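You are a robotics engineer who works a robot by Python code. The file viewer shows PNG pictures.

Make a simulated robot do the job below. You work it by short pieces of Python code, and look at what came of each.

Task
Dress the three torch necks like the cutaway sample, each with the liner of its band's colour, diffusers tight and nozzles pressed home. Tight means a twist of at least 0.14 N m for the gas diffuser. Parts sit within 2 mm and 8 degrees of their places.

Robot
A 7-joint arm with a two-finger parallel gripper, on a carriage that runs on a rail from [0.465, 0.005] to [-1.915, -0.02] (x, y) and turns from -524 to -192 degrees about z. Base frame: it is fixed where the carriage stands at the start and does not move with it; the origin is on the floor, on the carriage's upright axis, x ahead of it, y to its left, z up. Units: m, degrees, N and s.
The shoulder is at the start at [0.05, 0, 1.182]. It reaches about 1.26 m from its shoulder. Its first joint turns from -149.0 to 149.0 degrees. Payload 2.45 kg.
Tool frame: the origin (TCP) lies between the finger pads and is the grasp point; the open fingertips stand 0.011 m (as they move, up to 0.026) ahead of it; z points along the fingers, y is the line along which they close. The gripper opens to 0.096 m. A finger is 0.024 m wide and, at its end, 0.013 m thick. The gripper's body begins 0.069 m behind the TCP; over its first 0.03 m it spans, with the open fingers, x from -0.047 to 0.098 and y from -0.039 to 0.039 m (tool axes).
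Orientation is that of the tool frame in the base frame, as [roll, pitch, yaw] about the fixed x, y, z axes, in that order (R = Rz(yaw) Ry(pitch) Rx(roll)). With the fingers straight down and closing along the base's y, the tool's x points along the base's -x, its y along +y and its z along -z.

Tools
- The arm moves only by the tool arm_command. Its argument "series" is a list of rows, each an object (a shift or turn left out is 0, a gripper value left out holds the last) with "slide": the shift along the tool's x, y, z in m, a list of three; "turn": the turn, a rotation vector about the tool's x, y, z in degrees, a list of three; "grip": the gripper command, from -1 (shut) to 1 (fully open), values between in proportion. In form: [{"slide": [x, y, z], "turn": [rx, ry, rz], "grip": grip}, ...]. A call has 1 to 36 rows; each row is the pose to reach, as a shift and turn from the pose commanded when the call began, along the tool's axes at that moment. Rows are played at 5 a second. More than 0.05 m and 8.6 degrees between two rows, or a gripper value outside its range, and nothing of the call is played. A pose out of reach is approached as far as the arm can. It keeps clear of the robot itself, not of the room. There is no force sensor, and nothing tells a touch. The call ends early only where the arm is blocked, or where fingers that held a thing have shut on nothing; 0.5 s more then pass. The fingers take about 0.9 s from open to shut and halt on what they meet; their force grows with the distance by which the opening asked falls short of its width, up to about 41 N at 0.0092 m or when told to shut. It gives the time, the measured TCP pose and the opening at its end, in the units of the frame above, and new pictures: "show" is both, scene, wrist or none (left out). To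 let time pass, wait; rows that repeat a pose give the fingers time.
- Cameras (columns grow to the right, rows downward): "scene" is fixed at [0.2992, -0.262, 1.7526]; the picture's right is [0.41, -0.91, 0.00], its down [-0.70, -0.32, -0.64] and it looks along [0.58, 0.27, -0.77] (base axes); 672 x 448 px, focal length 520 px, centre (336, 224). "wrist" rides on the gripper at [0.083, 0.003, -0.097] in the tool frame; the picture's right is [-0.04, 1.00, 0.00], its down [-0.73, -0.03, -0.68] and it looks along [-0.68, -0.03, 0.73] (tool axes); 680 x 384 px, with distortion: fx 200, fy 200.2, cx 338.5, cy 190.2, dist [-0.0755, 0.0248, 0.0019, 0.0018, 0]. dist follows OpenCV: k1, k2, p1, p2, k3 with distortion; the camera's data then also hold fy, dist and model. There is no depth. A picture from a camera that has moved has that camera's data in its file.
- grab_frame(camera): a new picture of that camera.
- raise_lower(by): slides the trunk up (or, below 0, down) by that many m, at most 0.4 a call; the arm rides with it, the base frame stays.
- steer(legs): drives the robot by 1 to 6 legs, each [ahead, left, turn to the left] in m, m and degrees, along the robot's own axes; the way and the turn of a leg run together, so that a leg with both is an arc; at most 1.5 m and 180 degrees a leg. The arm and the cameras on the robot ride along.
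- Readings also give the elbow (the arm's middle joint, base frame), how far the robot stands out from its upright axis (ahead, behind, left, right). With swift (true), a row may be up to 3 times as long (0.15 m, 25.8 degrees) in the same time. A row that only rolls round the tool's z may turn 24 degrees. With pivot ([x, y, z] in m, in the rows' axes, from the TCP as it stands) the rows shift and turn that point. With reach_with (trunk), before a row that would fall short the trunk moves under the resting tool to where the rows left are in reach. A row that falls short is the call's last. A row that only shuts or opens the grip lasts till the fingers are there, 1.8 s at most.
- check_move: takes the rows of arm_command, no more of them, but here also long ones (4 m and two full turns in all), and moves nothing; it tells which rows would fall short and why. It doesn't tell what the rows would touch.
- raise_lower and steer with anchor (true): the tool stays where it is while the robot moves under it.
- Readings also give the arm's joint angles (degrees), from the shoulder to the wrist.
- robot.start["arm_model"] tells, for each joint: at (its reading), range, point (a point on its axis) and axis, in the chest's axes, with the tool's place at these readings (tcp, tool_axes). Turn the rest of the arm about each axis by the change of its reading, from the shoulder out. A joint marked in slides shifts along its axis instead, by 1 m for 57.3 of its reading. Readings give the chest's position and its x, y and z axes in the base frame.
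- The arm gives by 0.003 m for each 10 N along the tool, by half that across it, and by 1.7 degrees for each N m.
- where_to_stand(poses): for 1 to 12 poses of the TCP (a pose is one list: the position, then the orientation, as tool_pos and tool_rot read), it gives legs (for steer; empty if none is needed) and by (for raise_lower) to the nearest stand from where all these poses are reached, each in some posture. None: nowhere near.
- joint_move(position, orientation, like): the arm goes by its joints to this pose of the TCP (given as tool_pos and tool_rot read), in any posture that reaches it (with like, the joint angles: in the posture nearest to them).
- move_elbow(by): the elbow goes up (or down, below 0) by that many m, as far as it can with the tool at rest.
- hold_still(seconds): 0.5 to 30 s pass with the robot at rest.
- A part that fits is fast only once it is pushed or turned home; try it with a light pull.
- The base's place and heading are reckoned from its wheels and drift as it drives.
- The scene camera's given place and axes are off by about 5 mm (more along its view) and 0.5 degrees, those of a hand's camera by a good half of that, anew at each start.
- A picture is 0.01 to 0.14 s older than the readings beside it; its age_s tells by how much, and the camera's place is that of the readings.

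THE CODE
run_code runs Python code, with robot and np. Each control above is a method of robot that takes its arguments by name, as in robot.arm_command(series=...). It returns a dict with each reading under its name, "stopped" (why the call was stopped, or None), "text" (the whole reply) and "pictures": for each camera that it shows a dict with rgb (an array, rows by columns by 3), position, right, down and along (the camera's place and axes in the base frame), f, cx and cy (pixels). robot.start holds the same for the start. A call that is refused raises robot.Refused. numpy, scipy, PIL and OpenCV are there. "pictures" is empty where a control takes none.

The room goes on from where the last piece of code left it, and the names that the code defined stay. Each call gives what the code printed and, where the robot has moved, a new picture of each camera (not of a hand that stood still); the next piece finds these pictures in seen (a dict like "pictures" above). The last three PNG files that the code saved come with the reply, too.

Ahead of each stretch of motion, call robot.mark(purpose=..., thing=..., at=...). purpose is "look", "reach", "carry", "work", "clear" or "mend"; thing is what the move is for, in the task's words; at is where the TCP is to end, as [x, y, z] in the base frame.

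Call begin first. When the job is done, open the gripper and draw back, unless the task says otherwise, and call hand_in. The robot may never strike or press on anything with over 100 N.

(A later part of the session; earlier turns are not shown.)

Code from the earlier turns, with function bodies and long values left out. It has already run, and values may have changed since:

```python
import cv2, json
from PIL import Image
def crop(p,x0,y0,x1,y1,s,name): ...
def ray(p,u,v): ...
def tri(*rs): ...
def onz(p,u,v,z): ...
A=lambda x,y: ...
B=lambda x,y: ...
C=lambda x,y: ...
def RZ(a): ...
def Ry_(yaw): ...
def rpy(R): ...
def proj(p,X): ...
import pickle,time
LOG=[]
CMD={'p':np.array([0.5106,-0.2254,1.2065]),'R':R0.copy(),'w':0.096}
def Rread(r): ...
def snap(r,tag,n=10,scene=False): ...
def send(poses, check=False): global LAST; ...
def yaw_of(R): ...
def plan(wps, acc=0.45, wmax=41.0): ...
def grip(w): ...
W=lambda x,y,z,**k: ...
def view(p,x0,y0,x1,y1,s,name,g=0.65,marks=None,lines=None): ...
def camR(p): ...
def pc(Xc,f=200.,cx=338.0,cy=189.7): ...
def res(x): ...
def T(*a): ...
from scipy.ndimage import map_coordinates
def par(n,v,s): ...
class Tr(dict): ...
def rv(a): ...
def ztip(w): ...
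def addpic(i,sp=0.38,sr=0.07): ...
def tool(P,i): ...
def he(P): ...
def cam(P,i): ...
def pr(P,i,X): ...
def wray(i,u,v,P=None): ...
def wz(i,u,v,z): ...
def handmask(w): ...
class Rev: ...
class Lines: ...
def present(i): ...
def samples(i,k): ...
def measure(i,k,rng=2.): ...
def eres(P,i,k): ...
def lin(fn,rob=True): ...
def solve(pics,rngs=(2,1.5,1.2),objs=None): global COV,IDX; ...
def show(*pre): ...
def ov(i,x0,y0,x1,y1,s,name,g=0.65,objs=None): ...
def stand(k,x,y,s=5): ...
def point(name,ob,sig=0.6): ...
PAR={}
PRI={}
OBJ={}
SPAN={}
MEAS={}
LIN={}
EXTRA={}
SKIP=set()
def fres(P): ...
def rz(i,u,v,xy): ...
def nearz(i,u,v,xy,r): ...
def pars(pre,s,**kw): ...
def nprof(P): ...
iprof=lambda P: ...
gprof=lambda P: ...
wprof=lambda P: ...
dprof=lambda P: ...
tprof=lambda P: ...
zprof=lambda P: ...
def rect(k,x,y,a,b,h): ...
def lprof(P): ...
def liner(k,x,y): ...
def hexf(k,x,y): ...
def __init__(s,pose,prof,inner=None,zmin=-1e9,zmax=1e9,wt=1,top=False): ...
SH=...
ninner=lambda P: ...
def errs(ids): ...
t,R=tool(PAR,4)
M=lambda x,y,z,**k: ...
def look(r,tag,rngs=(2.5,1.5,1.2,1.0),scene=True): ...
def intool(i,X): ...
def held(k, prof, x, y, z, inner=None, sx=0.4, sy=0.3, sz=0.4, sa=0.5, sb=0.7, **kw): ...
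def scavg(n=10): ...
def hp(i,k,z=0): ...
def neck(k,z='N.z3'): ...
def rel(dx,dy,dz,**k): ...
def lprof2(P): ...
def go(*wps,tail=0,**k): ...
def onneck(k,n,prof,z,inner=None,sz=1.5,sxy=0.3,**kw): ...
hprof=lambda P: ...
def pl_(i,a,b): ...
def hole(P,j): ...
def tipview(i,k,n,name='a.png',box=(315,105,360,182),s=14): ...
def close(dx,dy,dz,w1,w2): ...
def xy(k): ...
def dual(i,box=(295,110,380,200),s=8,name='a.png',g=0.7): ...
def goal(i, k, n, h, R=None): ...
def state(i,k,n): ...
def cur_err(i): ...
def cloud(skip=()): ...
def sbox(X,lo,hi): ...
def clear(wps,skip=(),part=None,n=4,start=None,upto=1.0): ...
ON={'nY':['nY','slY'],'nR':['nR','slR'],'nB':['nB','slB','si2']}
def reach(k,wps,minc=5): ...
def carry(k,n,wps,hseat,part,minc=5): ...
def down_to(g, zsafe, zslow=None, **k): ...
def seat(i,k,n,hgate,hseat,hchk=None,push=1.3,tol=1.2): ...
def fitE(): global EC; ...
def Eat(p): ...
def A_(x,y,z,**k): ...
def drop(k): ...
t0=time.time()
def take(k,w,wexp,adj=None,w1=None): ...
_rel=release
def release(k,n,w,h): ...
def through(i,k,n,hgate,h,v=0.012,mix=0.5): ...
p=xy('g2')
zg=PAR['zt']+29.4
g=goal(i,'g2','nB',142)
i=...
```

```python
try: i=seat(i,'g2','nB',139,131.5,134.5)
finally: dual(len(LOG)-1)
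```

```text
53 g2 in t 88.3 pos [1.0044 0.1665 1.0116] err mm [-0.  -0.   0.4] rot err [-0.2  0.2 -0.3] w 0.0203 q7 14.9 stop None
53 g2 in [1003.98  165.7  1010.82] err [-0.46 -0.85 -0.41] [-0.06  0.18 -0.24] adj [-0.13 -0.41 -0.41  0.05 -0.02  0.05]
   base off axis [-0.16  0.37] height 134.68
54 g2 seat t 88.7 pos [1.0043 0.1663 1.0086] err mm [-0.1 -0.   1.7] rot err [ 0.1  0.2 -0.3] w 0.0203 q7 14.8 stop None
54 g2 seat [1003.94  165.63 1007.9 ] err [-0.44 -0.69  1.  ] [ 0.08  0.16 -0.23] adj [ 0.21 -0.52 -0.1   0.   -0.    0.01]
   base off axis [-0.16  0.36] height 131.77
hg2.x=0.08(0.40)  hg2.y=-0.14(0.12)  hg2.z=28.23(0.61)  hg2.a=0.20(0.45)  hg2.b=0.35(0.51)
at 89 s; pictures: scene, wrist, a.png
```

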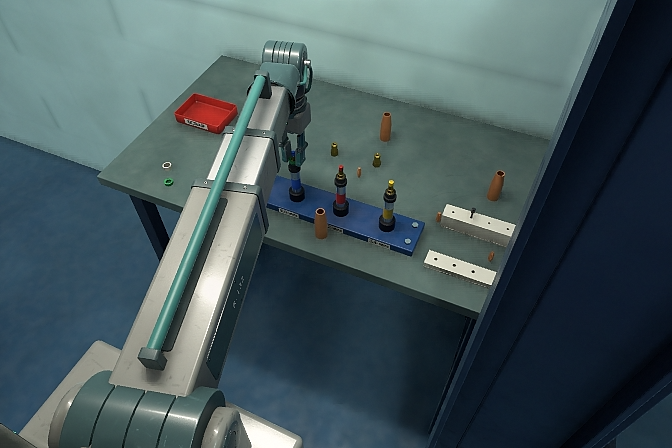

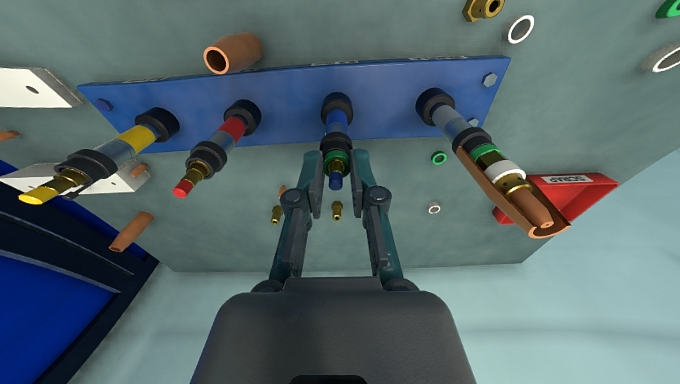

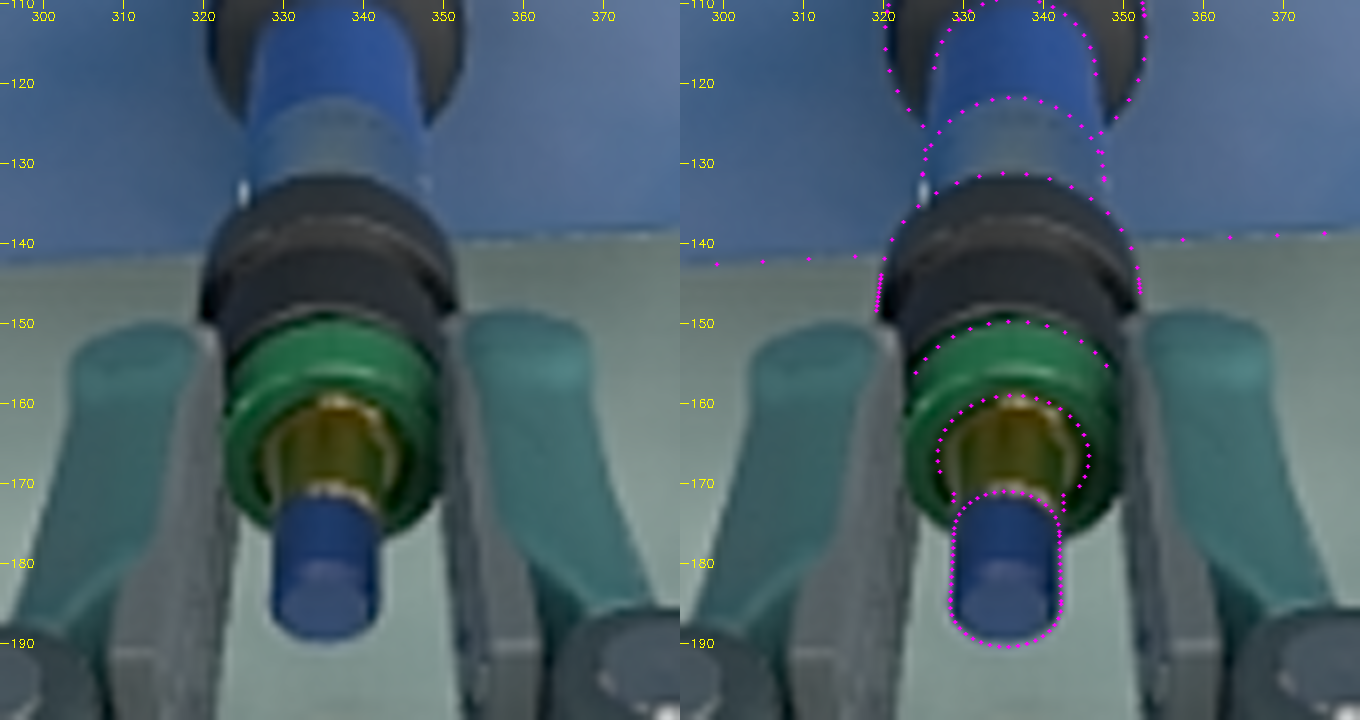

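```python
i=release('g2','nB',0.036,131.8);dual(i,name='b.png')
p=xy('g1');zg=PAR['zt']+29.9
i,X=reach('g1',[rel(0,0,42,r=0.016),A_(945,215,1050,r=0.04),A_(p[0],p[1],975,r=0.06),A_(p[0],p[1],zg+22,r=0.008),A_(p[0],p[1],zg,v=0.06)])
assert np.hypot(X[0],X[1])<3 and 27.8<X[2]<31
i=take('g1',0.0145,20)
g=goal(i,'g1','nR',141.7)
i,d=carry('g1','nR',[rel(0,0,110,r=0.06),A_(950,235,1058,r=0.05)]+down_to(g,1040),131.5,(10,30,10))
try: i=seat(i,'g1','nR',139,131.7,134.5)
finally: dual(len(LOG)-1)
```

```text
55 rel g2 t 89.5 pos [1.0019 0.1674 1.0077] err mm [-2.5  1.1  0.8] rot err [ 0.1  0.1 -0.3] w 0.0355 q7 14.9 stop None
sg2.x=-0.38(0.27)  sg2.y=0.35(0.08)  sg2.z=132.36(0.47)
rows 14 clearance [(('finger', 'si2'), (6.8, [1004.0, 166.0, 1010.0])), (('finger', 'sg2'), (7.7, [1004.0, 166.0, 1014.0])), (('finger', 'slB'), (8.7, [991.0, 176.0, 1043.0])), (('finger', 'nB'), (10.1, [1004.0, 166.0, 1010.0]))]
56 at g1 t 93.0 pos [0.9332 0.4795 0.8768] err mm [ 1.2 -0.5 -0.9] rot err [ 0.1  0.1 -0.3] w 0.0355 q7 41.0 stop None
56 at g1 [933.28 479.51 876.63] err [ 1.32 -0.45 -1.09] [ 0.11  0.17 -0.24] adj [ 0.33 -0.25 -0.58  0.02  0.02  0.01]
   part in tool [ 1.23 -0.8  28.71]
57 grip g1 t 93.7 pos [0.9333 0.4794 0.8768] err mm [ 1.3 -0.6 -0.9] rot err [ 0.1  0.1 -0.3] w 0.0197 q7 41.0 stop None
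57 grip g1 [933.34 479.43 876.44] err [ 1.38 -0.52 -1.28] [ 0.07  0.17 -0.23] adj [ 0.34 -0.27 -0.77 -0.02  0.03  0.02]
hg1.x=1.51(0.42)  hg1.y=-0.13(0.15)  hg1.z=28.51(0.63)  hg1.a=0.02(0.48)  hg1.b=0.16(0.60)
before [ 1.2711 -0.734  28.5533] width 0.0197
rows 17 clearance [(('finger', 'w1'), (22.2, [932.0, 479.0, 886.0])), (('finger', 'slB'), (25.4, [980.0, 140.0, 1059.0])), (('part', 'slB'), (27.3, [975.0, 156.0, 1059.0])), (('finger', 'nS'), (27.8, [951.0, 249.0, 1051.0]))]
58 g1 gate t 97.7 pos [1.0092 0.0555 1.0192] err mm [ 2.1 -0.8  0.3] rot err [ 0.1  0.1 -0.3] w 0.0197 q7 5.0 stop None
58 g1 gate [1008.55   55.61 1018.76] err [ 1.46 -0.69 -0.16] [ 0.09  0.11 -0.22] adj [-0.38 -0.26 -0.28  0.01  0.    0.08]
hg1.x=1.74(0.41)  hg1.y=-0.09(0.13)  hg1.z=28.43(0.63)  hg1.a=0.03(0.47)  hg1.b=0.48(0.58)
   base off axis [1.68 0.31] height 142.4
59 g1 in t 98.9 pos [1.0056 0.0554 1.0106] err mm [-0.8 -0.7 -1. ] rot err [ 0.1  0.2 -0.3] w 0.0197 q7 5.0 stop None
59 g1 in [1006.24   55.7  1010.74] err [-0.13 -0.43 -0.86] [ 0.07  0.15 -0.23] adj [ 0.11 -0.    0.1   0.01 -0.03 -0.01]
   base off axis [-0.73  0.43] height 134.43
60 g1 seat t 99.3 pos [1.0072 0.0553 1.009 ] err mm [-0.2 -0.9  1.6] rot err [ 0.1  0.2 -0.3] w 0.0197 q7 5.0 stop None
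60 g1 seat [1006.89   55.51 1008.41] err [-0.54 -0.72  0.97] [ 0.06  0.19 -0.22] adj [-0.17 -0.35 -0.41 -0.03 -0.    0.03]
   base off axis [-0.1   0.24] height 132.12
hg1.x=1.81(0.41)  hg1.y=-0.05(0.12)  hg1.z=28.38(0.63)  hg1.a=0.20(0.45)  hg1.b=0.48(0.54)
at 99 s; pictures: scene, wrist, b.png, a.png
```

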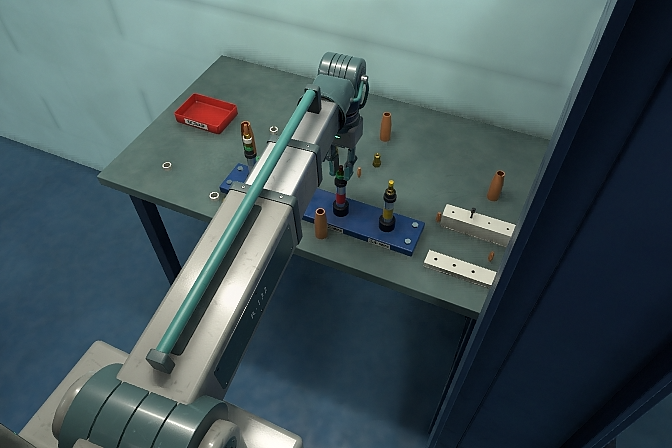

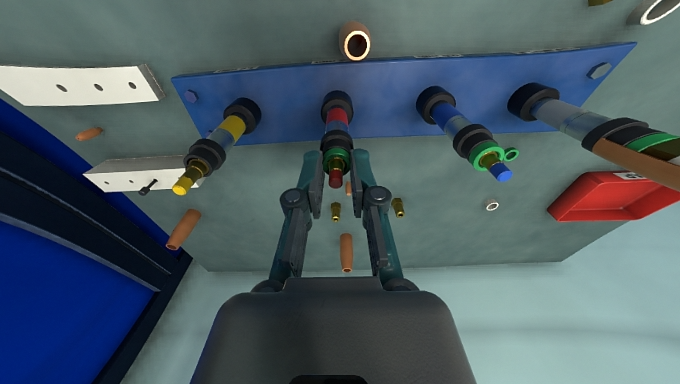

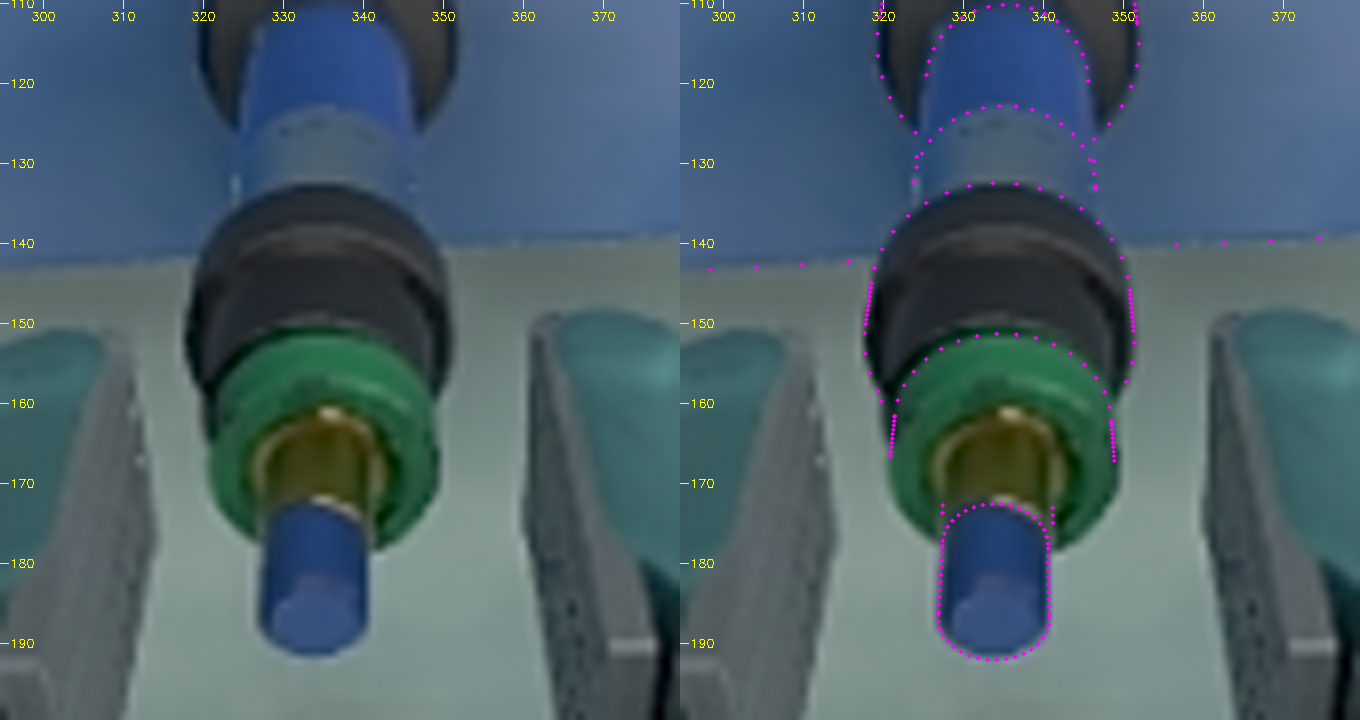

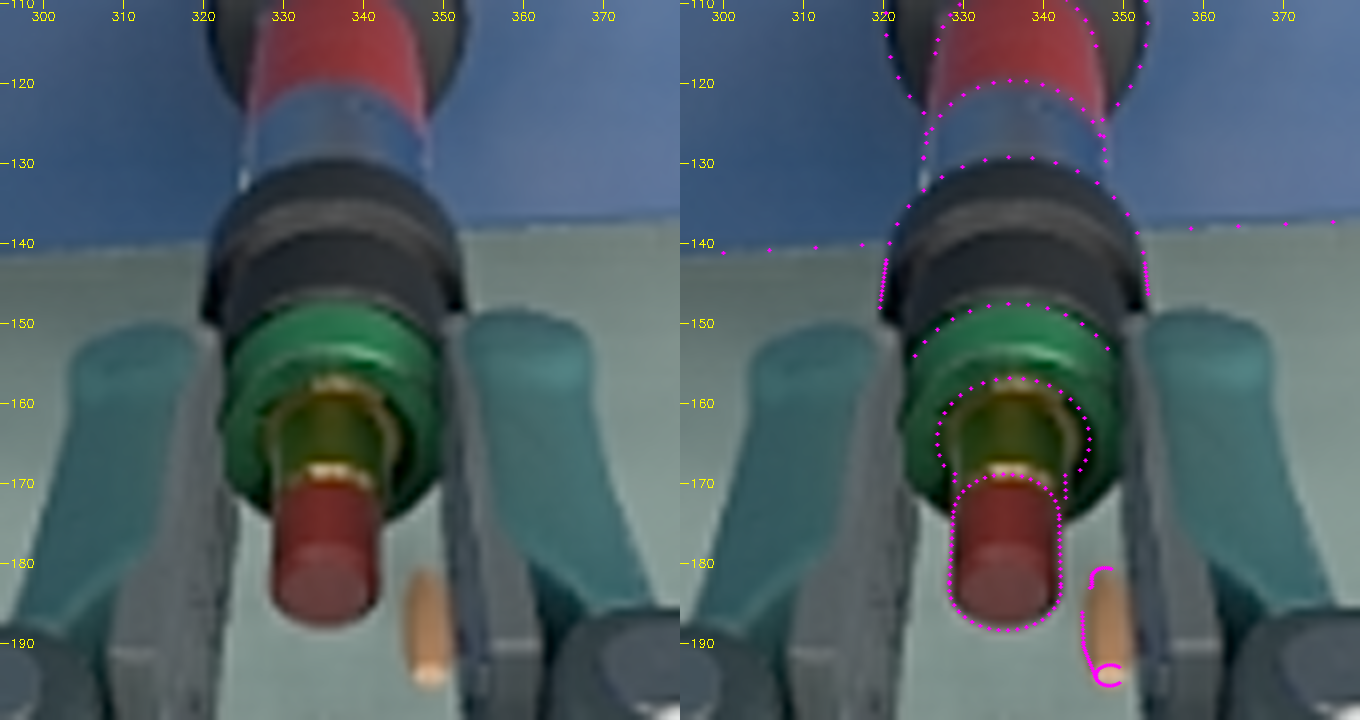

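```python
i=release('g1','nR',0.036,132)
p=xy('g3');zg=PAR['zt']+29.9
i,X=reach('g3',[rel(0,0,44,r=0.014),A_(1075,150,1052,yaw=-18,r=0.05),A_(p[0],p[1],1020,yaw=-45,r=0.05),A_(p[0],p[1],zg+35,r=0.008),A_(p[0],p[1],zg,v=0.045)])
show('hx','hy','hz');dual(i)
```

```text
61 rel g1 t 100.3 pos [1.0077 0.0557 1.0072] err mm [ 0.3 -0.5 -0.2] rot err [ 0.1  0.2 -0.3] w 0.0357 q7 5.0 stop None
sg1.x=-0.08(0.26)  sg1.y=-0.04(0.08)  sg1.z=132.31(0.48)
rows 15 clearance [(('finger', 'sg1'), (7.5, [1007.0, 56.0, 1015.0])), (('finger', 'si1'), (7.6, [1007.0, 56.0, 1011.0])), (('finger', 'slR'), (9.4, [1013.0, 64.0, 1043.0])), (('finger', 'nR'), (10.5, [1007.0, 56.0, 1011.0]))]
62 at g3 t 104.0 pos [1.0915 0.316  0.8779] err mm [ 0.7 -0.1  0.6] rot err [-0.07  0.07  0.2 ] w 0.0357 q7 68.6 stop None
62 at g3 [1091.45  316.87  876.9 ] err [ 0.63  0.73 -0.37] [-0.11  0.2   0.25] adj [-0.93  0.22 -0.86  0.01  0.05  0.04]
   part in tool [-0.98 -1.63 29.14]
hx=85.94(0.31)
hy=4.82(0.10)
hz=-95.77(0.53)
at 104 s; pictures: scene, wrist, a.png
```

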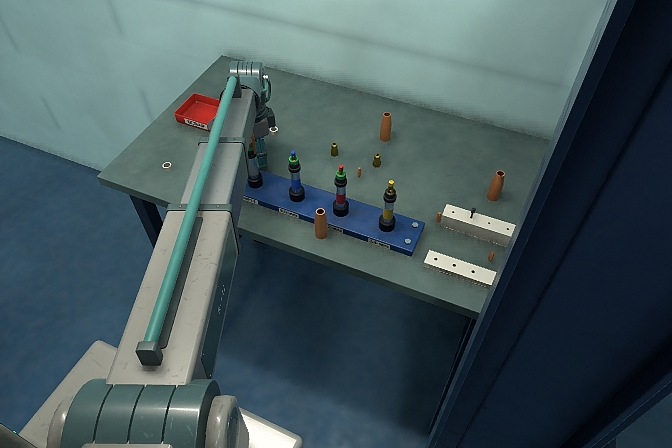

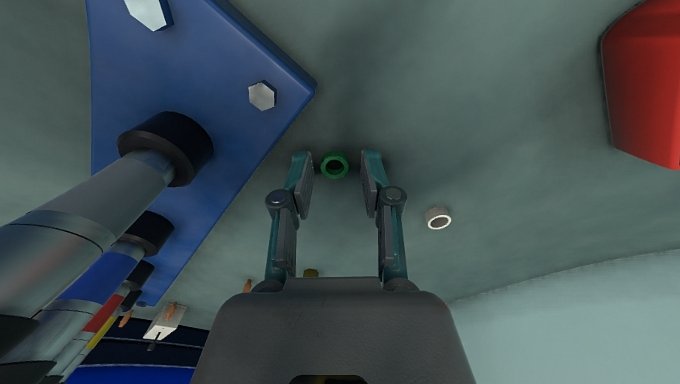

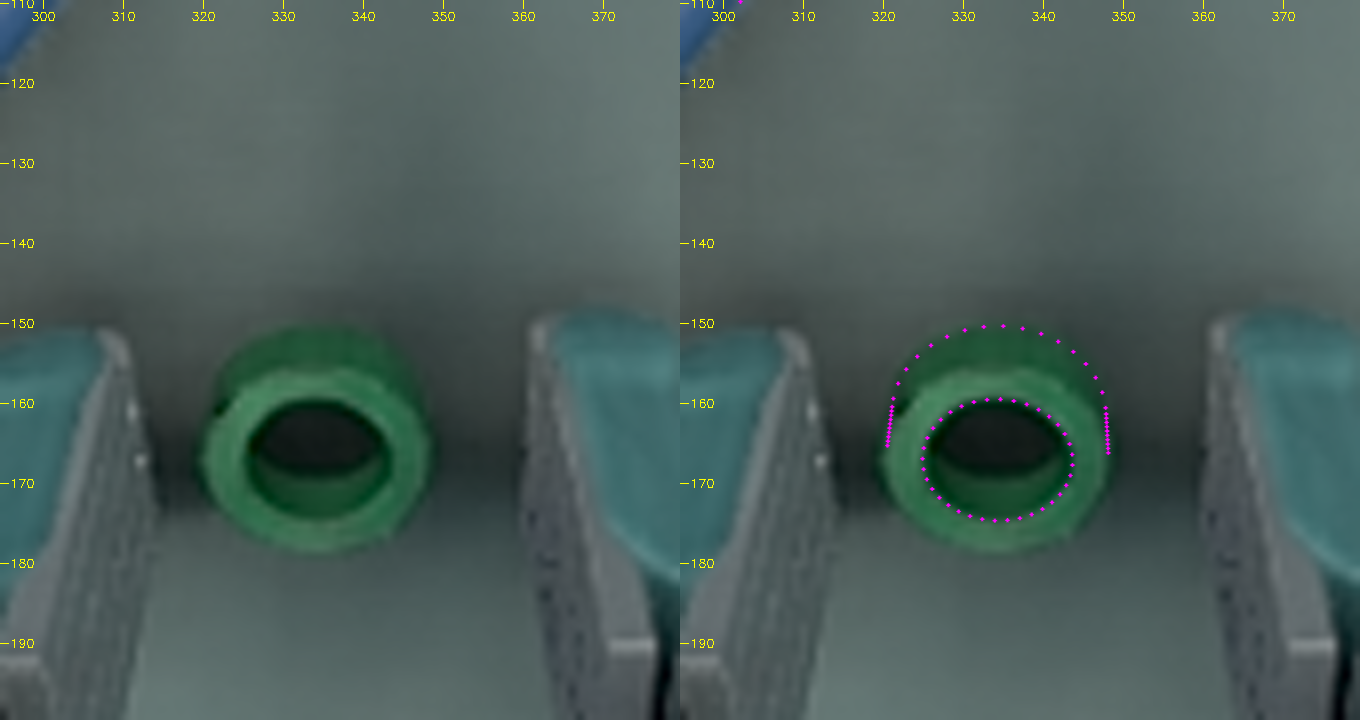

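```python
i=take('g3',0.0145,20)
g=goal(i,'g3','nY',141.7,R=Ry_(0))
i,d=carry('g3','nY',[rel(0,0,120,r=0.05),A_(1085,150,1058,yaw=-25,r=0.06)]+down_to(g,1040,yaw=0),131.5,(10,30,10))
try: i=seat(i,'g3','nY',139,131.9,134.5)
finally: dual(len(LOG)-1)
i=release('g3','nY',0.034,132)
# hex orientation of the diffusers
tiles=[]
for k,js in(('d1',(28,32,38,50)),('d2',(5,44,19,31)),('d3',(5,19,26,49))):
    row=[]
    for j in js:
        u,v=pr(PAR,j,hp(j,k,12))[0];u=int(np.clip(u,30,650));v=int(np.clip(v,30,354));row.append(view(LOG[j],u-30,v-30,u+30,v+30,6,None,g=0.6))
    tiles.append(np.hstack(row))
Image.fromarray(np.vstack(tiles)).save('b.png');show('D.','d')
```

```text
63 grip g3 t 104.7 pos [1.0915 0.316  0.8778] err mm [ 0.7 -0.1  0.5] rot err [-0.07  0.07  0.2 ] w 0.0206 q7 68.6 stop None
63 grip g3 [1091.41  316.86  876.66] err [ 0.59  0.72 -0.61] [-0.12  0.16  0.27] adj [-0.97  0.21 -1.    0.    0.    0.06]
hg3.x=-0.79(0.32)  hg3.y=-0.07(0.15)  hg3.z=28.90(0.51)  hg3.a=0.07(0.49)  hg3.b=-0.07(0.65)
before [-0.9928 -1.6139 28.9212] width 0.0206
rows 17 clearance [(('boom', 'nS'), (14.3, [1090.0, 316.0, 880.0])), (('finger', 'pl'), (17.8, [1090.0, 316.0, 894.0])), (('knuckle', 'pl'), (26.1, [1090.0, 316.0, 880.0])), (('wrist', 'nS'), (27.7, [1090.0, 316.0, 880.0]))]
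64 g3 gate t 108.7 pos [ 1.0067 -0.0559  1.019 ] err mm [ 0.4 -2.2 -0.3] rot err [-0.  0. -0.] w 0.0206 q7 -5.4 stop None
64 g3 gate [1006.29  -55.15 1018.47] err [ 0.02 -1.41 -0.86] [-0.05  0.01  0.05] adj [-0.52  0.26 -0.13 -0.06 -0.01 -0.05]
hg3.x=-0.60(0.30)  hg3.y=-0.06(0.13)  hg3.z=28.89(0.51)  hg3.a=0.17(0.48)  hg3.b=0.38(0.58)
   base off axis [ 0.45 -0.48] height 141.82
65 g3 in t 110.0 pos [ 1.0065 -0.0553  1.0109] err mm [ 0.3 -1.8 -1.2] rot err [-0.  0. -0.] w 0.0206 q7 -5.3 stop None
65 g3 in [1005.54  -54.82 1010.52] err [-0.62 -1.33 -1.57] [-0.05  0.02  0.04] adj [-0.76  0.41 -0.11 -0.07  0.03 -0.02]
   base off axis [-0.36 -0.16] height 133.88
66 g3 seat t 110.4 pos [ 1.0059 -0.0563  1.0086] err mm [-0.7 -2.6  0.4] rot err [-0.  0. -0.] w 0.0206 q7 -5.4 stop None
66 g3 seat [1005.56  -55.13 1008.53] err [-1.   -1.42  0.36] [-0.02  0.02  0.05] adj [-0.33  0.39  0.05 -0.04  0.03 -0.02]
   base off axis [-0.31 -0.45] height 131.89
hg3.x=-0.60(0.30)  hg3.y=-0.09(0.12)  hg3.z=28.88(0.51)  hg3.a=0.28(0.45)  hg3.b=0.39(0.53)
67 rel g3 t 111.2 pos [ 1.0058 -0.0559  1.0072] err mm [-0.8 -2.2 -1. ] rot err [-0.  0. -0.] w 0.0335 q7 -5.4 stop None
sg3.x=-0.33(0.27)  sg3.y=-0.31(0.08)  sg3.z=132.12(0.48)
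D.r0=9.98(0.03)  D.r1=7.57(0.03)  D.ri=3.38(0.04)  D.h0=10.40(0.14)  D.h=32.59(0.06)
d1.x=917.72(0.29)  d1.y=302.44(0.14)  d2.x=1190.41(0.29)  d2.y=155.79(0.13)  d3.x=1197.26(0.29)  d3.y=43.12(0.12)
at 111 s; pictures: scene, wrist, a.png, b.png
```

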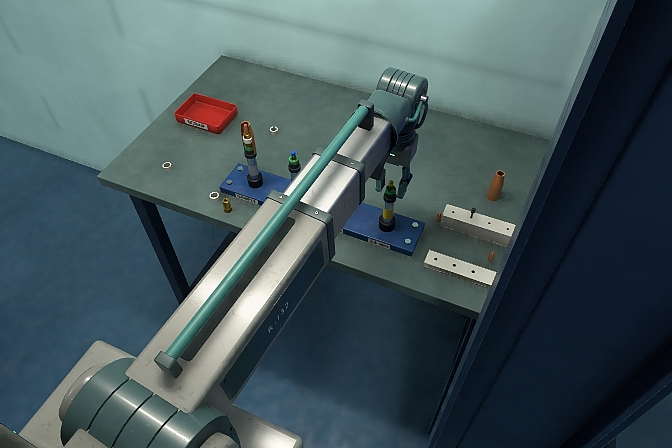

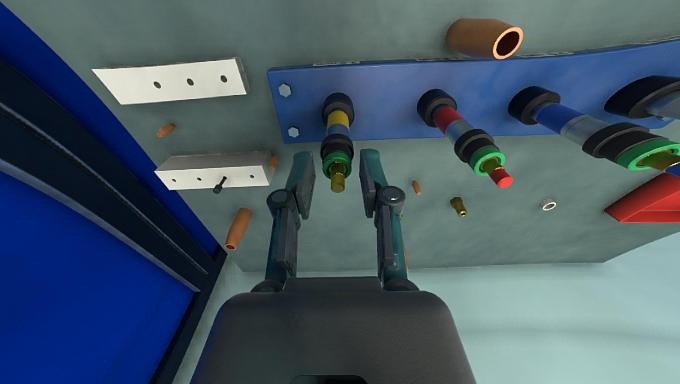

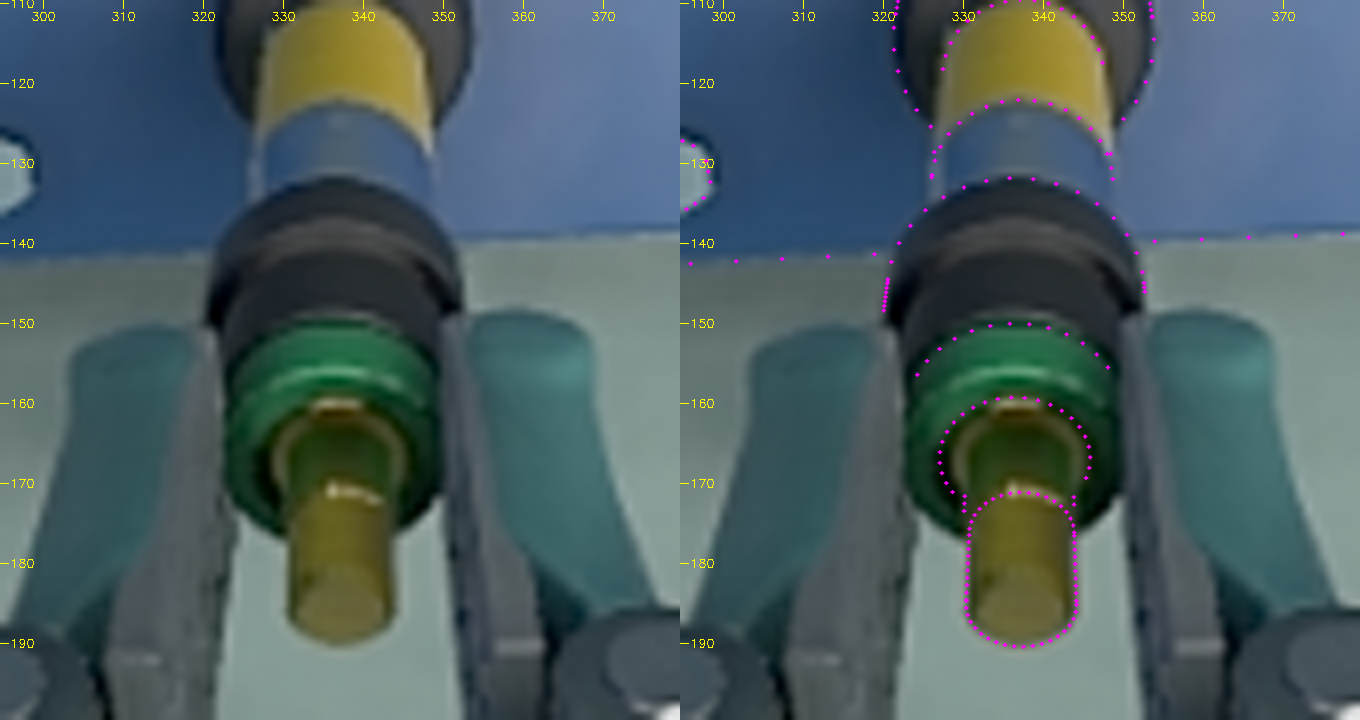

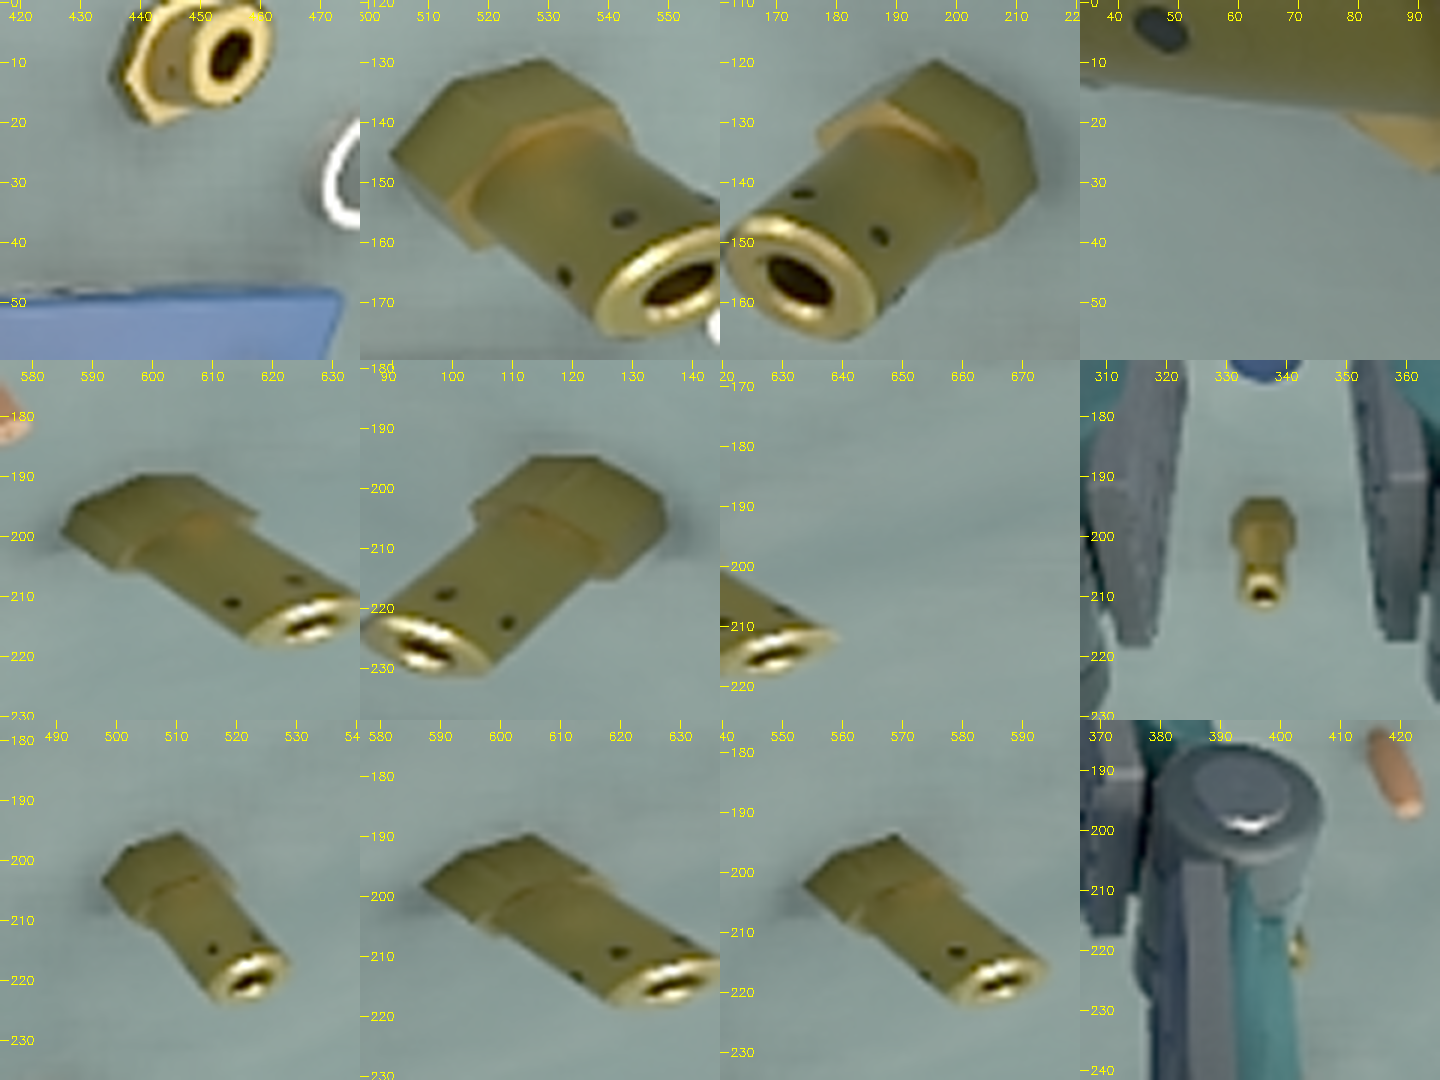

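```python
fitE()
p=xy('d3');zg=PAR['zt']+42.5
i,X=reach('d3',[rel(0,0,44,r=0.014),A_(1075,-20,1050,yaw=22,r=0.05),A_(p[0],p[1],985,yaw=62,r=0.05),A_(p[0],p[1],zg+35,yaw=75,r=0.008),A_(p[0],p[1],zg,v=0.07)])
show('hx','hy','hz');dual(i,name='b.png')
assert np.hypot(X[0],X[1])<3.5 and 41<X[2]<44.5
t,R=tool(PAR,i);dd=R@np.r_[X[:2],0]
print(dd)
```

```text
[[-0.2255 -0.9156 -0.7388]
 [ 0.0372  0.4653  0.8824]
 [ 0.4355  0.1679  0.1876]
 [ 0.1893 -0.1551 -0.3435]] [0.7122 0.5562 0.5289]
rows 15 clearance [(('finger', 'sg3'), (6.1, [1006.0, -54.0, 1015.0])), (('finger', 'si3'), (6.4, [1006.0, -54.0, 1011.0])), (('finger', 'nY'), (9.8, [1006.0, -54.0, 1011.0])), (('finger', 'slY'), (12.2, [1006.0, -54.0, 1027.0]))]
68 at d3 t 114.8 pos [1.1992 0.044  0.8895] err mm [ 1.6  0.5 -0.4] rot err [-0.03 -0.1  -0.2 ] w 0.0335 q7 -71.9 stop None
68 at d3 [1199.42   43.16  888.73] err [ 1.83 -0.34 -1.21] [-0.04 -0.06 -0.13] adj [-0.68 -0.7  -0.31 -0.05  0.02  0.04]
   part in tool [ 0.51  2.27 40.8 ]
hx=86.09(0.22)
hy=4.89(0.10)
hz=-95.95(0.46)
Traceback (most recent call last):
  File "code52", line 6, in <module>
    assert np.hypot(X[0],X[1])<3.5 and 41<X[2]<44.5
           ^^^^^^^^^^^^^^^^^^^^^^^^^^^^^^^^^^^^^^^^
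AssertionError
at 115 s; pictures: scene, wrist, b.png
```

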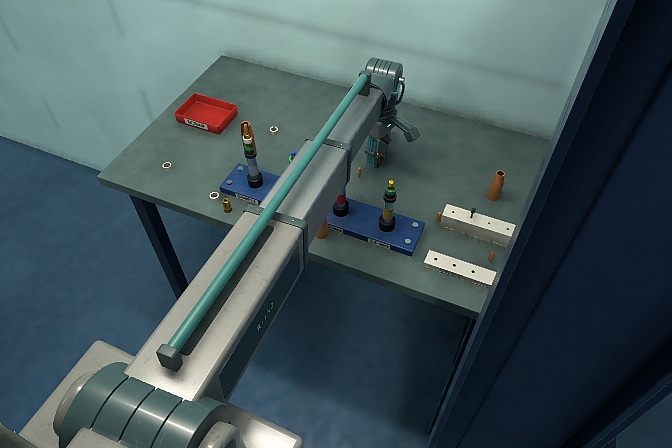

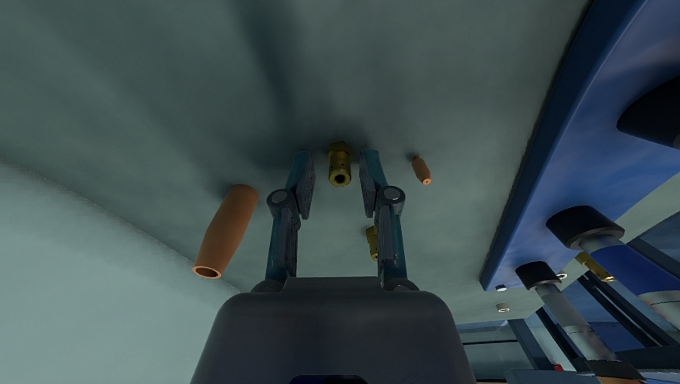

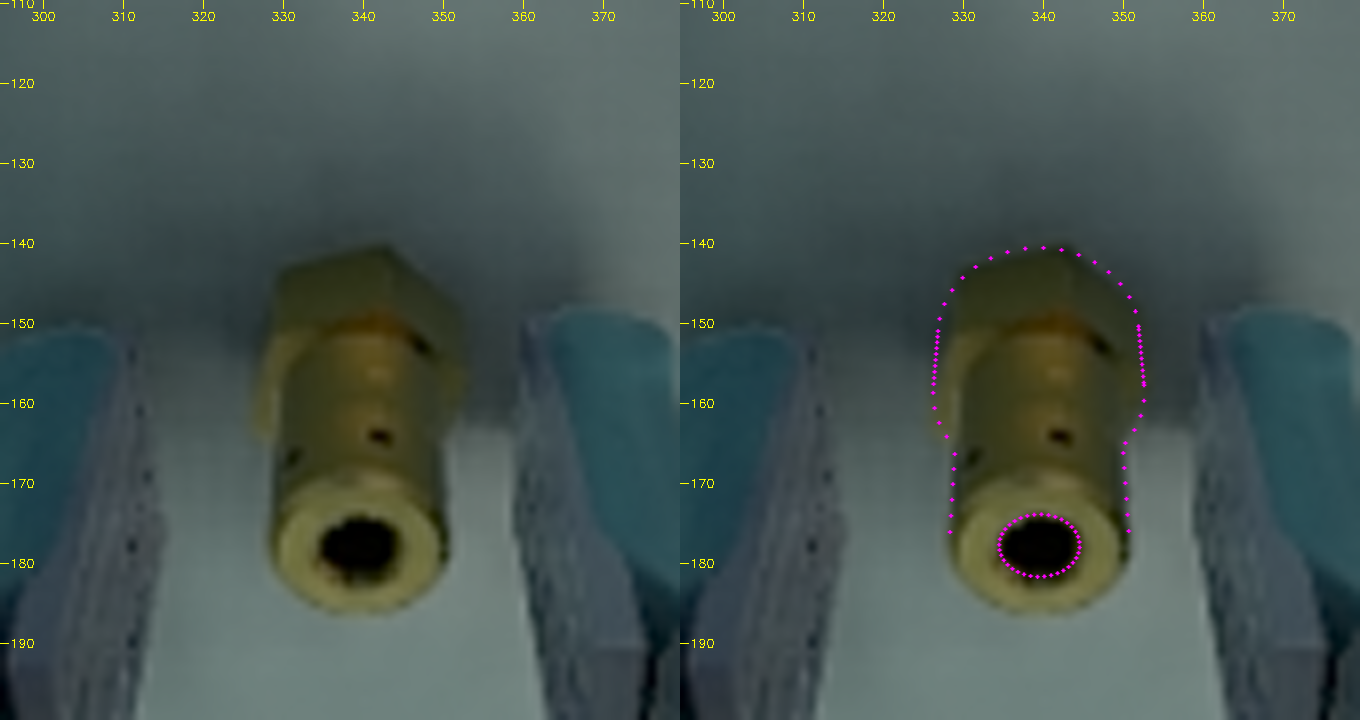

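```python
par('D.rh',10.4,0.3)
class Dif(Rev):
    def __init__(s,pose,key):
        Rev.__init__(s,pose,dprof,SH['d'][1],zmin=13,wt=0.8);s.key=key
    def hexp(s,P):
        a=np.radians(P[s.key+'.ang']+60*np.arange(7));q=P['D.rh']*np.c_[np.cos(a),np.sin(a),0*a];t=np.array([.2,.4,.6,.8])
        return np.vstack([A+t[:,None]*(B-A) for A,B in zip(q,q[1:])]),np.repeat(np.diff(q,axis=0)/4,4,0)
    def pts(s,P,i):
        X,Tn,K,Xl=Rev.pts(s,P,i);o,R=s.pose(P,i);H,T_=s.hexp(P)
        return np.vstack([X,o+H@R.T]),np.vstack([Tn,T_@R.T]),np.r_[K,[1]*24],np.vstack([Xl,H])
    def vis(s,P,i):
        v=Rev.vis(s,P,i);o,R=s.pose(P,i);c=R.T@(cam(P,i)[0]-o);H,T_=s.hexp(P)
        v[-24:]=((c-H)[:,0]*T_[:,1]-(c-H)[:,1]*T_[:,0])>0.15*np.hypot(*c[:2])*2.6
        return v
def holes_angle(i,k):
    # angle of the gas holes (they lie over the hex's corners), mod 60
    o,R=OBJ[k].pose(PAR,i);c=R.T@(cam(PAR,i)[0]-o);az=np.degrees(np.arctan2(c[1],c[0]));a=az+np.arange(-45,45.1,1);best=(0,0,0)
    Y=LOG[i]['ycc'][0];Dg=np.log(cv2.GaussianBlur(Y,(0,0),0.7)+8)-np.log(cv2.medianBlur(Y,5)+8)
    for z in np.arange(25.5,28.6,0.5):
        uv=pr(PAR,i,o+np.c_[7.5*np.cos(np.radians(a)),7.5*np.sin(np.radians(a)),0*a+z]@R.T);v=map_coordinates(Dg,[uv[:,1],uv[:,0]],order=3)
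        if v.min()<best[0]: best=(v.min(),a[v.argmin()]%60,z)
    return best
def mkdif(k,i):
    b=holes_angle(i,k);par(k+'.ang',b[1],20);OBJ[k]=Dif(OBJ[k].pose,k);return b
for k,j in(('d1',32),('d2',44),('d3',68)): print(k,mkdif(k,j))
PRI['D.r0']=(10,0.01);PRI['D.h0']=(12,0.01)
for _ in range(2): solve(range(2,len(LOG)),(1.2,),objs=['d1','d2','d3'])
solve([68],(1,));show('D.','d');X=intool(68,hp(68,'d3'));print(X)
def take(k,w,wexp,adj=None,w1=None):
    i0=len(LOG)-1
    r=grip(w) if adj is None else close(*adj,w1,w)
    SPAN[k]=(0,i0);snap(r,'grip '+k,scene=True);i=len(LOG)-1
    addpic(i,*((2,0.3) if adj is None else (0.38,0.07)))
    if adj is None:
        for j in range(6): par(f'p{i}_{j}',PAR[f'p{i0}_{j}'],0.5 if j<3 else 0.1)
    solve([i],(2,1.2));X=intool(i,hp(i,k))
    held('h'+k,SH[k[0]][0],X[0],0,X[2],inner=SH[k[0]][1],sx=3,sy=0.5,sz=5,sa=0.5,sb=0.7,wt=OBJ[k].wt);SPAN['h'+k]=(i,1e9)
    if k[0]=='d': print(mkdif('h'+k,i))
    EXTRA['h'+k]=lambda P:np.array([(OBJ['h'+k].pose(P,i)[0][2]-P['zt'])/0.08])
    solve([i],(2,1.2,1));errs([i]);show('h'+k+'.');print('before',X,'width',r['gripper_width'])
    assert abs(r['gripper_width']*1e3-wexp)<2.5
    return i
i=take('d3',0.0085,15,adj=(-1.3,0,1.2),w1=0.025)
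dual(i,name='b.png')
g=goal(i,'d3','nY',162,R=Ry_(160))
i,d=carry('d3','nY',[rel(0,0,110,yaw=105,r=0.06)]+[A_(g[0],g[1],g[2]+24,yaw=153,r=0.018),A_(*g,yaw=160,v=0.04)],140,(10.4,42.5,7.5))
show('hx','hy','hz');dual(i)
```

```text
d1 (np.float32(-0.55280584), np.float64(48.10107554098198), np.float64(27.0))
d2 (np.float32(-0.5420484), np.float64(24.203569909851396), np.float64(28.0))
d3 (np.float32(-0.5367121), np.float64(59.00794952232563), np.float64(27.0))
D.r0=10.00(0.01)  D.r1=7.57(0.02)  D.ri=3.39(0.03)  D.h0=12.00(0.01)  D.h=32.69(0.04)  D.rh=10.78(0.04)
d1.x=917.55(0.22)  d1.y=302.45(0.13)  d2.x=1190.22(0.22)  d2.y=155.90(0.12)  d3.x=1197.10(0.22)  d3.y=43.29(0.11)  d1.ang=46.28(0.79)  d2.ang=26.97(1.23)  d3.ang=58.99(1.40)
[ 0.4449  2.3035 40.8455]
69 grip d3 t 116.1 pos [1.1977 0.0431 0.8907] err mm [ 1.4 -0.4 -0.4] rot err [-0.03 -0.1  -0.2 ] w 0.0154 q7 -72.0 stop None
(np.float32(-0.54347354), np.float64(43.75765528128963), np.float64(27.5))
69 grip d3 [1197.77   42.33  890.21] err [ 1.47 -1.16 -0.93] [-0.08 -0.04 -0.14] adj [-0.42 -0.15 -0.26 -0.05  0.04 -0.  ]
hd3.x=-0.96(0.33)  hd3.y=-0.01(0.25)  hd3.z=42.36(0.44)  hd3.a=-0.06(0.41)  hd3.b=0.32(0.49)  hd3.ang=43.23(5.64)
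before [-0.8315  0.9122 42.3569] width 0.0154
rows 13 clearance []
70 d3 gate t 119.3 pos [ 1.0074 -0.0567  1.053 ] err mm [-0.3 -2.7 -0.1] rot err [ 0.13  0.06 -0.  ] w 0.0154 q7 -165.4 stop None
70 d3 gate [1009.6   -56.15 1052.93] err [ 1.89 -2.17 -0.15] [ 0.07  0.03 -0.06] adj [ 0.18 -0.57  0.25 -0.05 -0.01 -0.05]
hd3.x=-0.59(0.20)  hd3.y=-0.00(0.18)  hd3.z=42.19(0.41)  hd3.a=-0.04(0.31)  hd3.b=0.81(0.30)  hd3.ang=44.40(2.32)
   base off axis [ 2.77 -1.29] height 162.75
hx=86.17(0.14)
hy=4.98(0.09)
hz=-96.06(0.41)
at 119 s; pictures: scene, wrist, b.png, a.png
```

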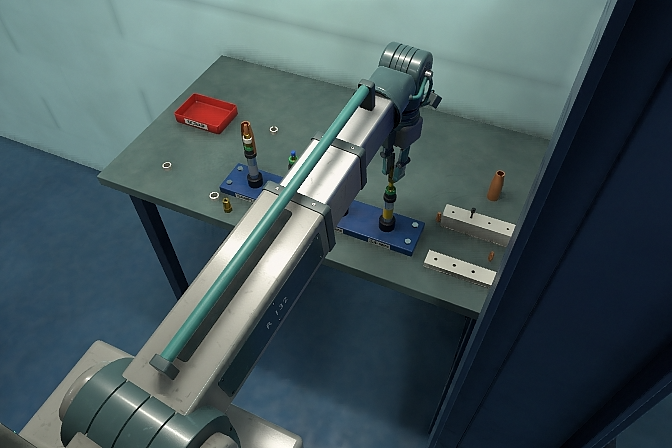

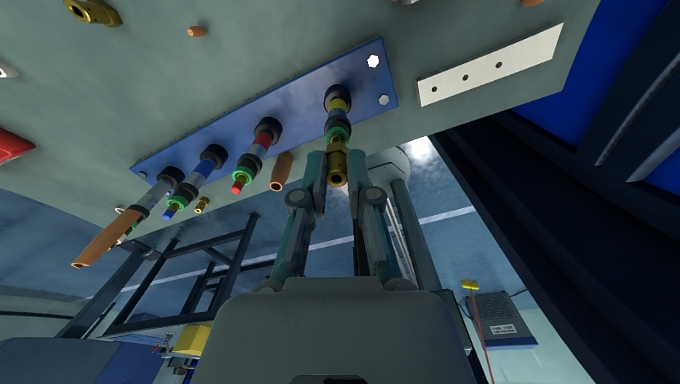

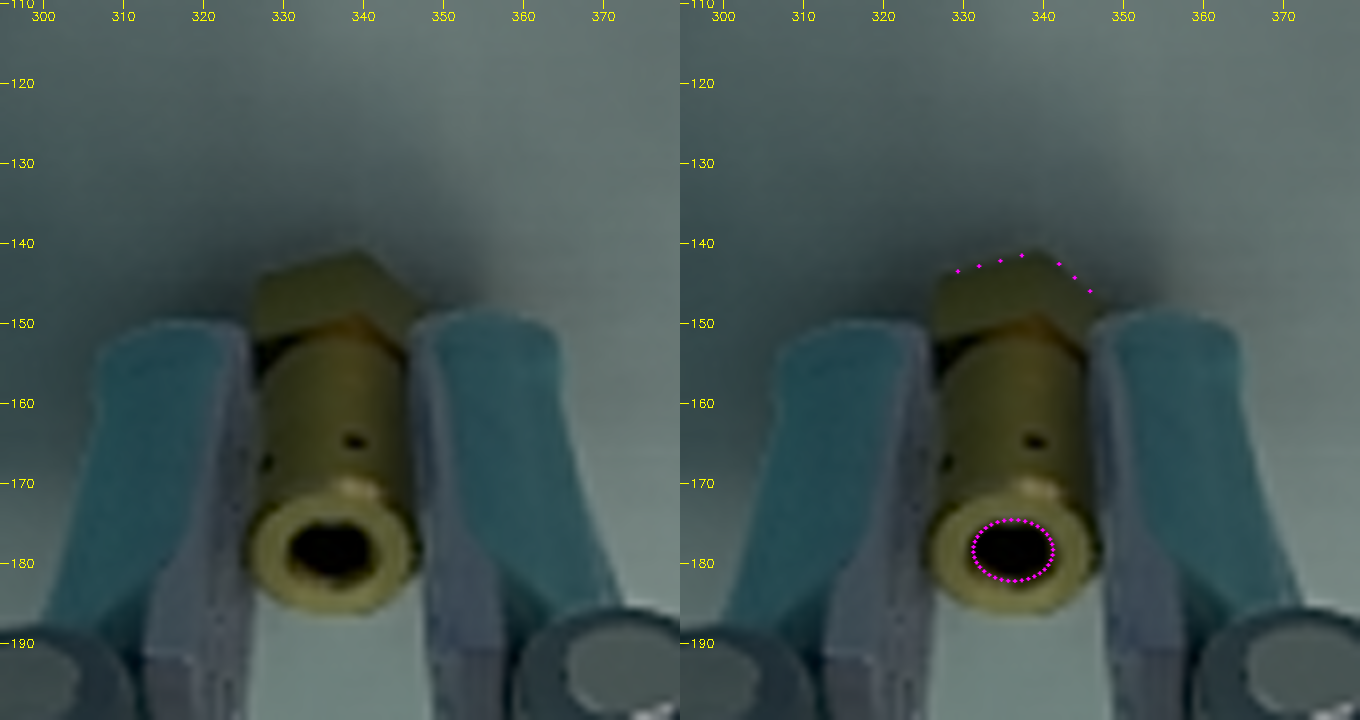

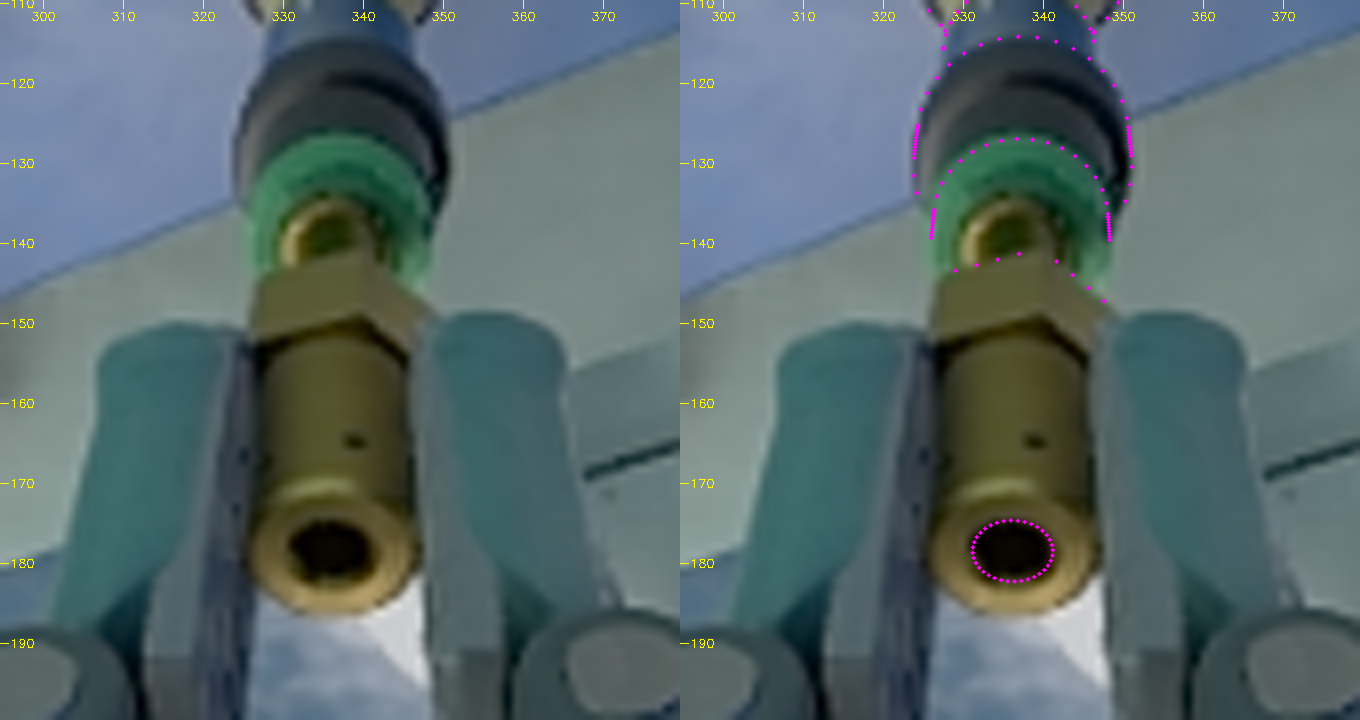

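```python
def centre(i,k,n,h,mix=0.35):
    E0=Eat(goal(i,k,n,h));e=mix*cur_err(i)+(1-mix)*E0;e[2]=E0[2]
    r=go(M(*(goal(i,k,n,h)-e),v=0.01));j=look(r,k+' centre');return j,state(j,k,n)
i,d=centre(i,'d3','nY',161)
if np.hypot(*d[:2])<1.2:
    i,d=through(i,'d3','nY',159,154.5,mix=0.7)
show('hd3');dual(i)
```

```text
71 d3 centre t 120.1 pos [ 1.006  -0.0555  1.0511] err mm [-0.5 -2.1 -1. ] rot err [ 0.13  0.06 -0.  ] w 0.0154 q7 -165.4 stop None
71 d3 centre [1007.86  -55.59 1051.28] err [ 1.41 -2.15 -0.8 ] [ 0.09 -0.02  0.01] adj [-0.2  -0.98  0.23 -0.07 -0.06 -0.02]
   base off axis [ 1.08 -0.9 ] height 161.09
hd3.x=-0.55(0.17)  hd3.y=0.09(0.16)  hd3.z=42.17(0.41)  hd3.a=-0.09(0.27)  hd3.b=0.92(0.26)  hd3.ang=44.23(1.78)
at 120 s; pictures: scene, wrist, a.png
```

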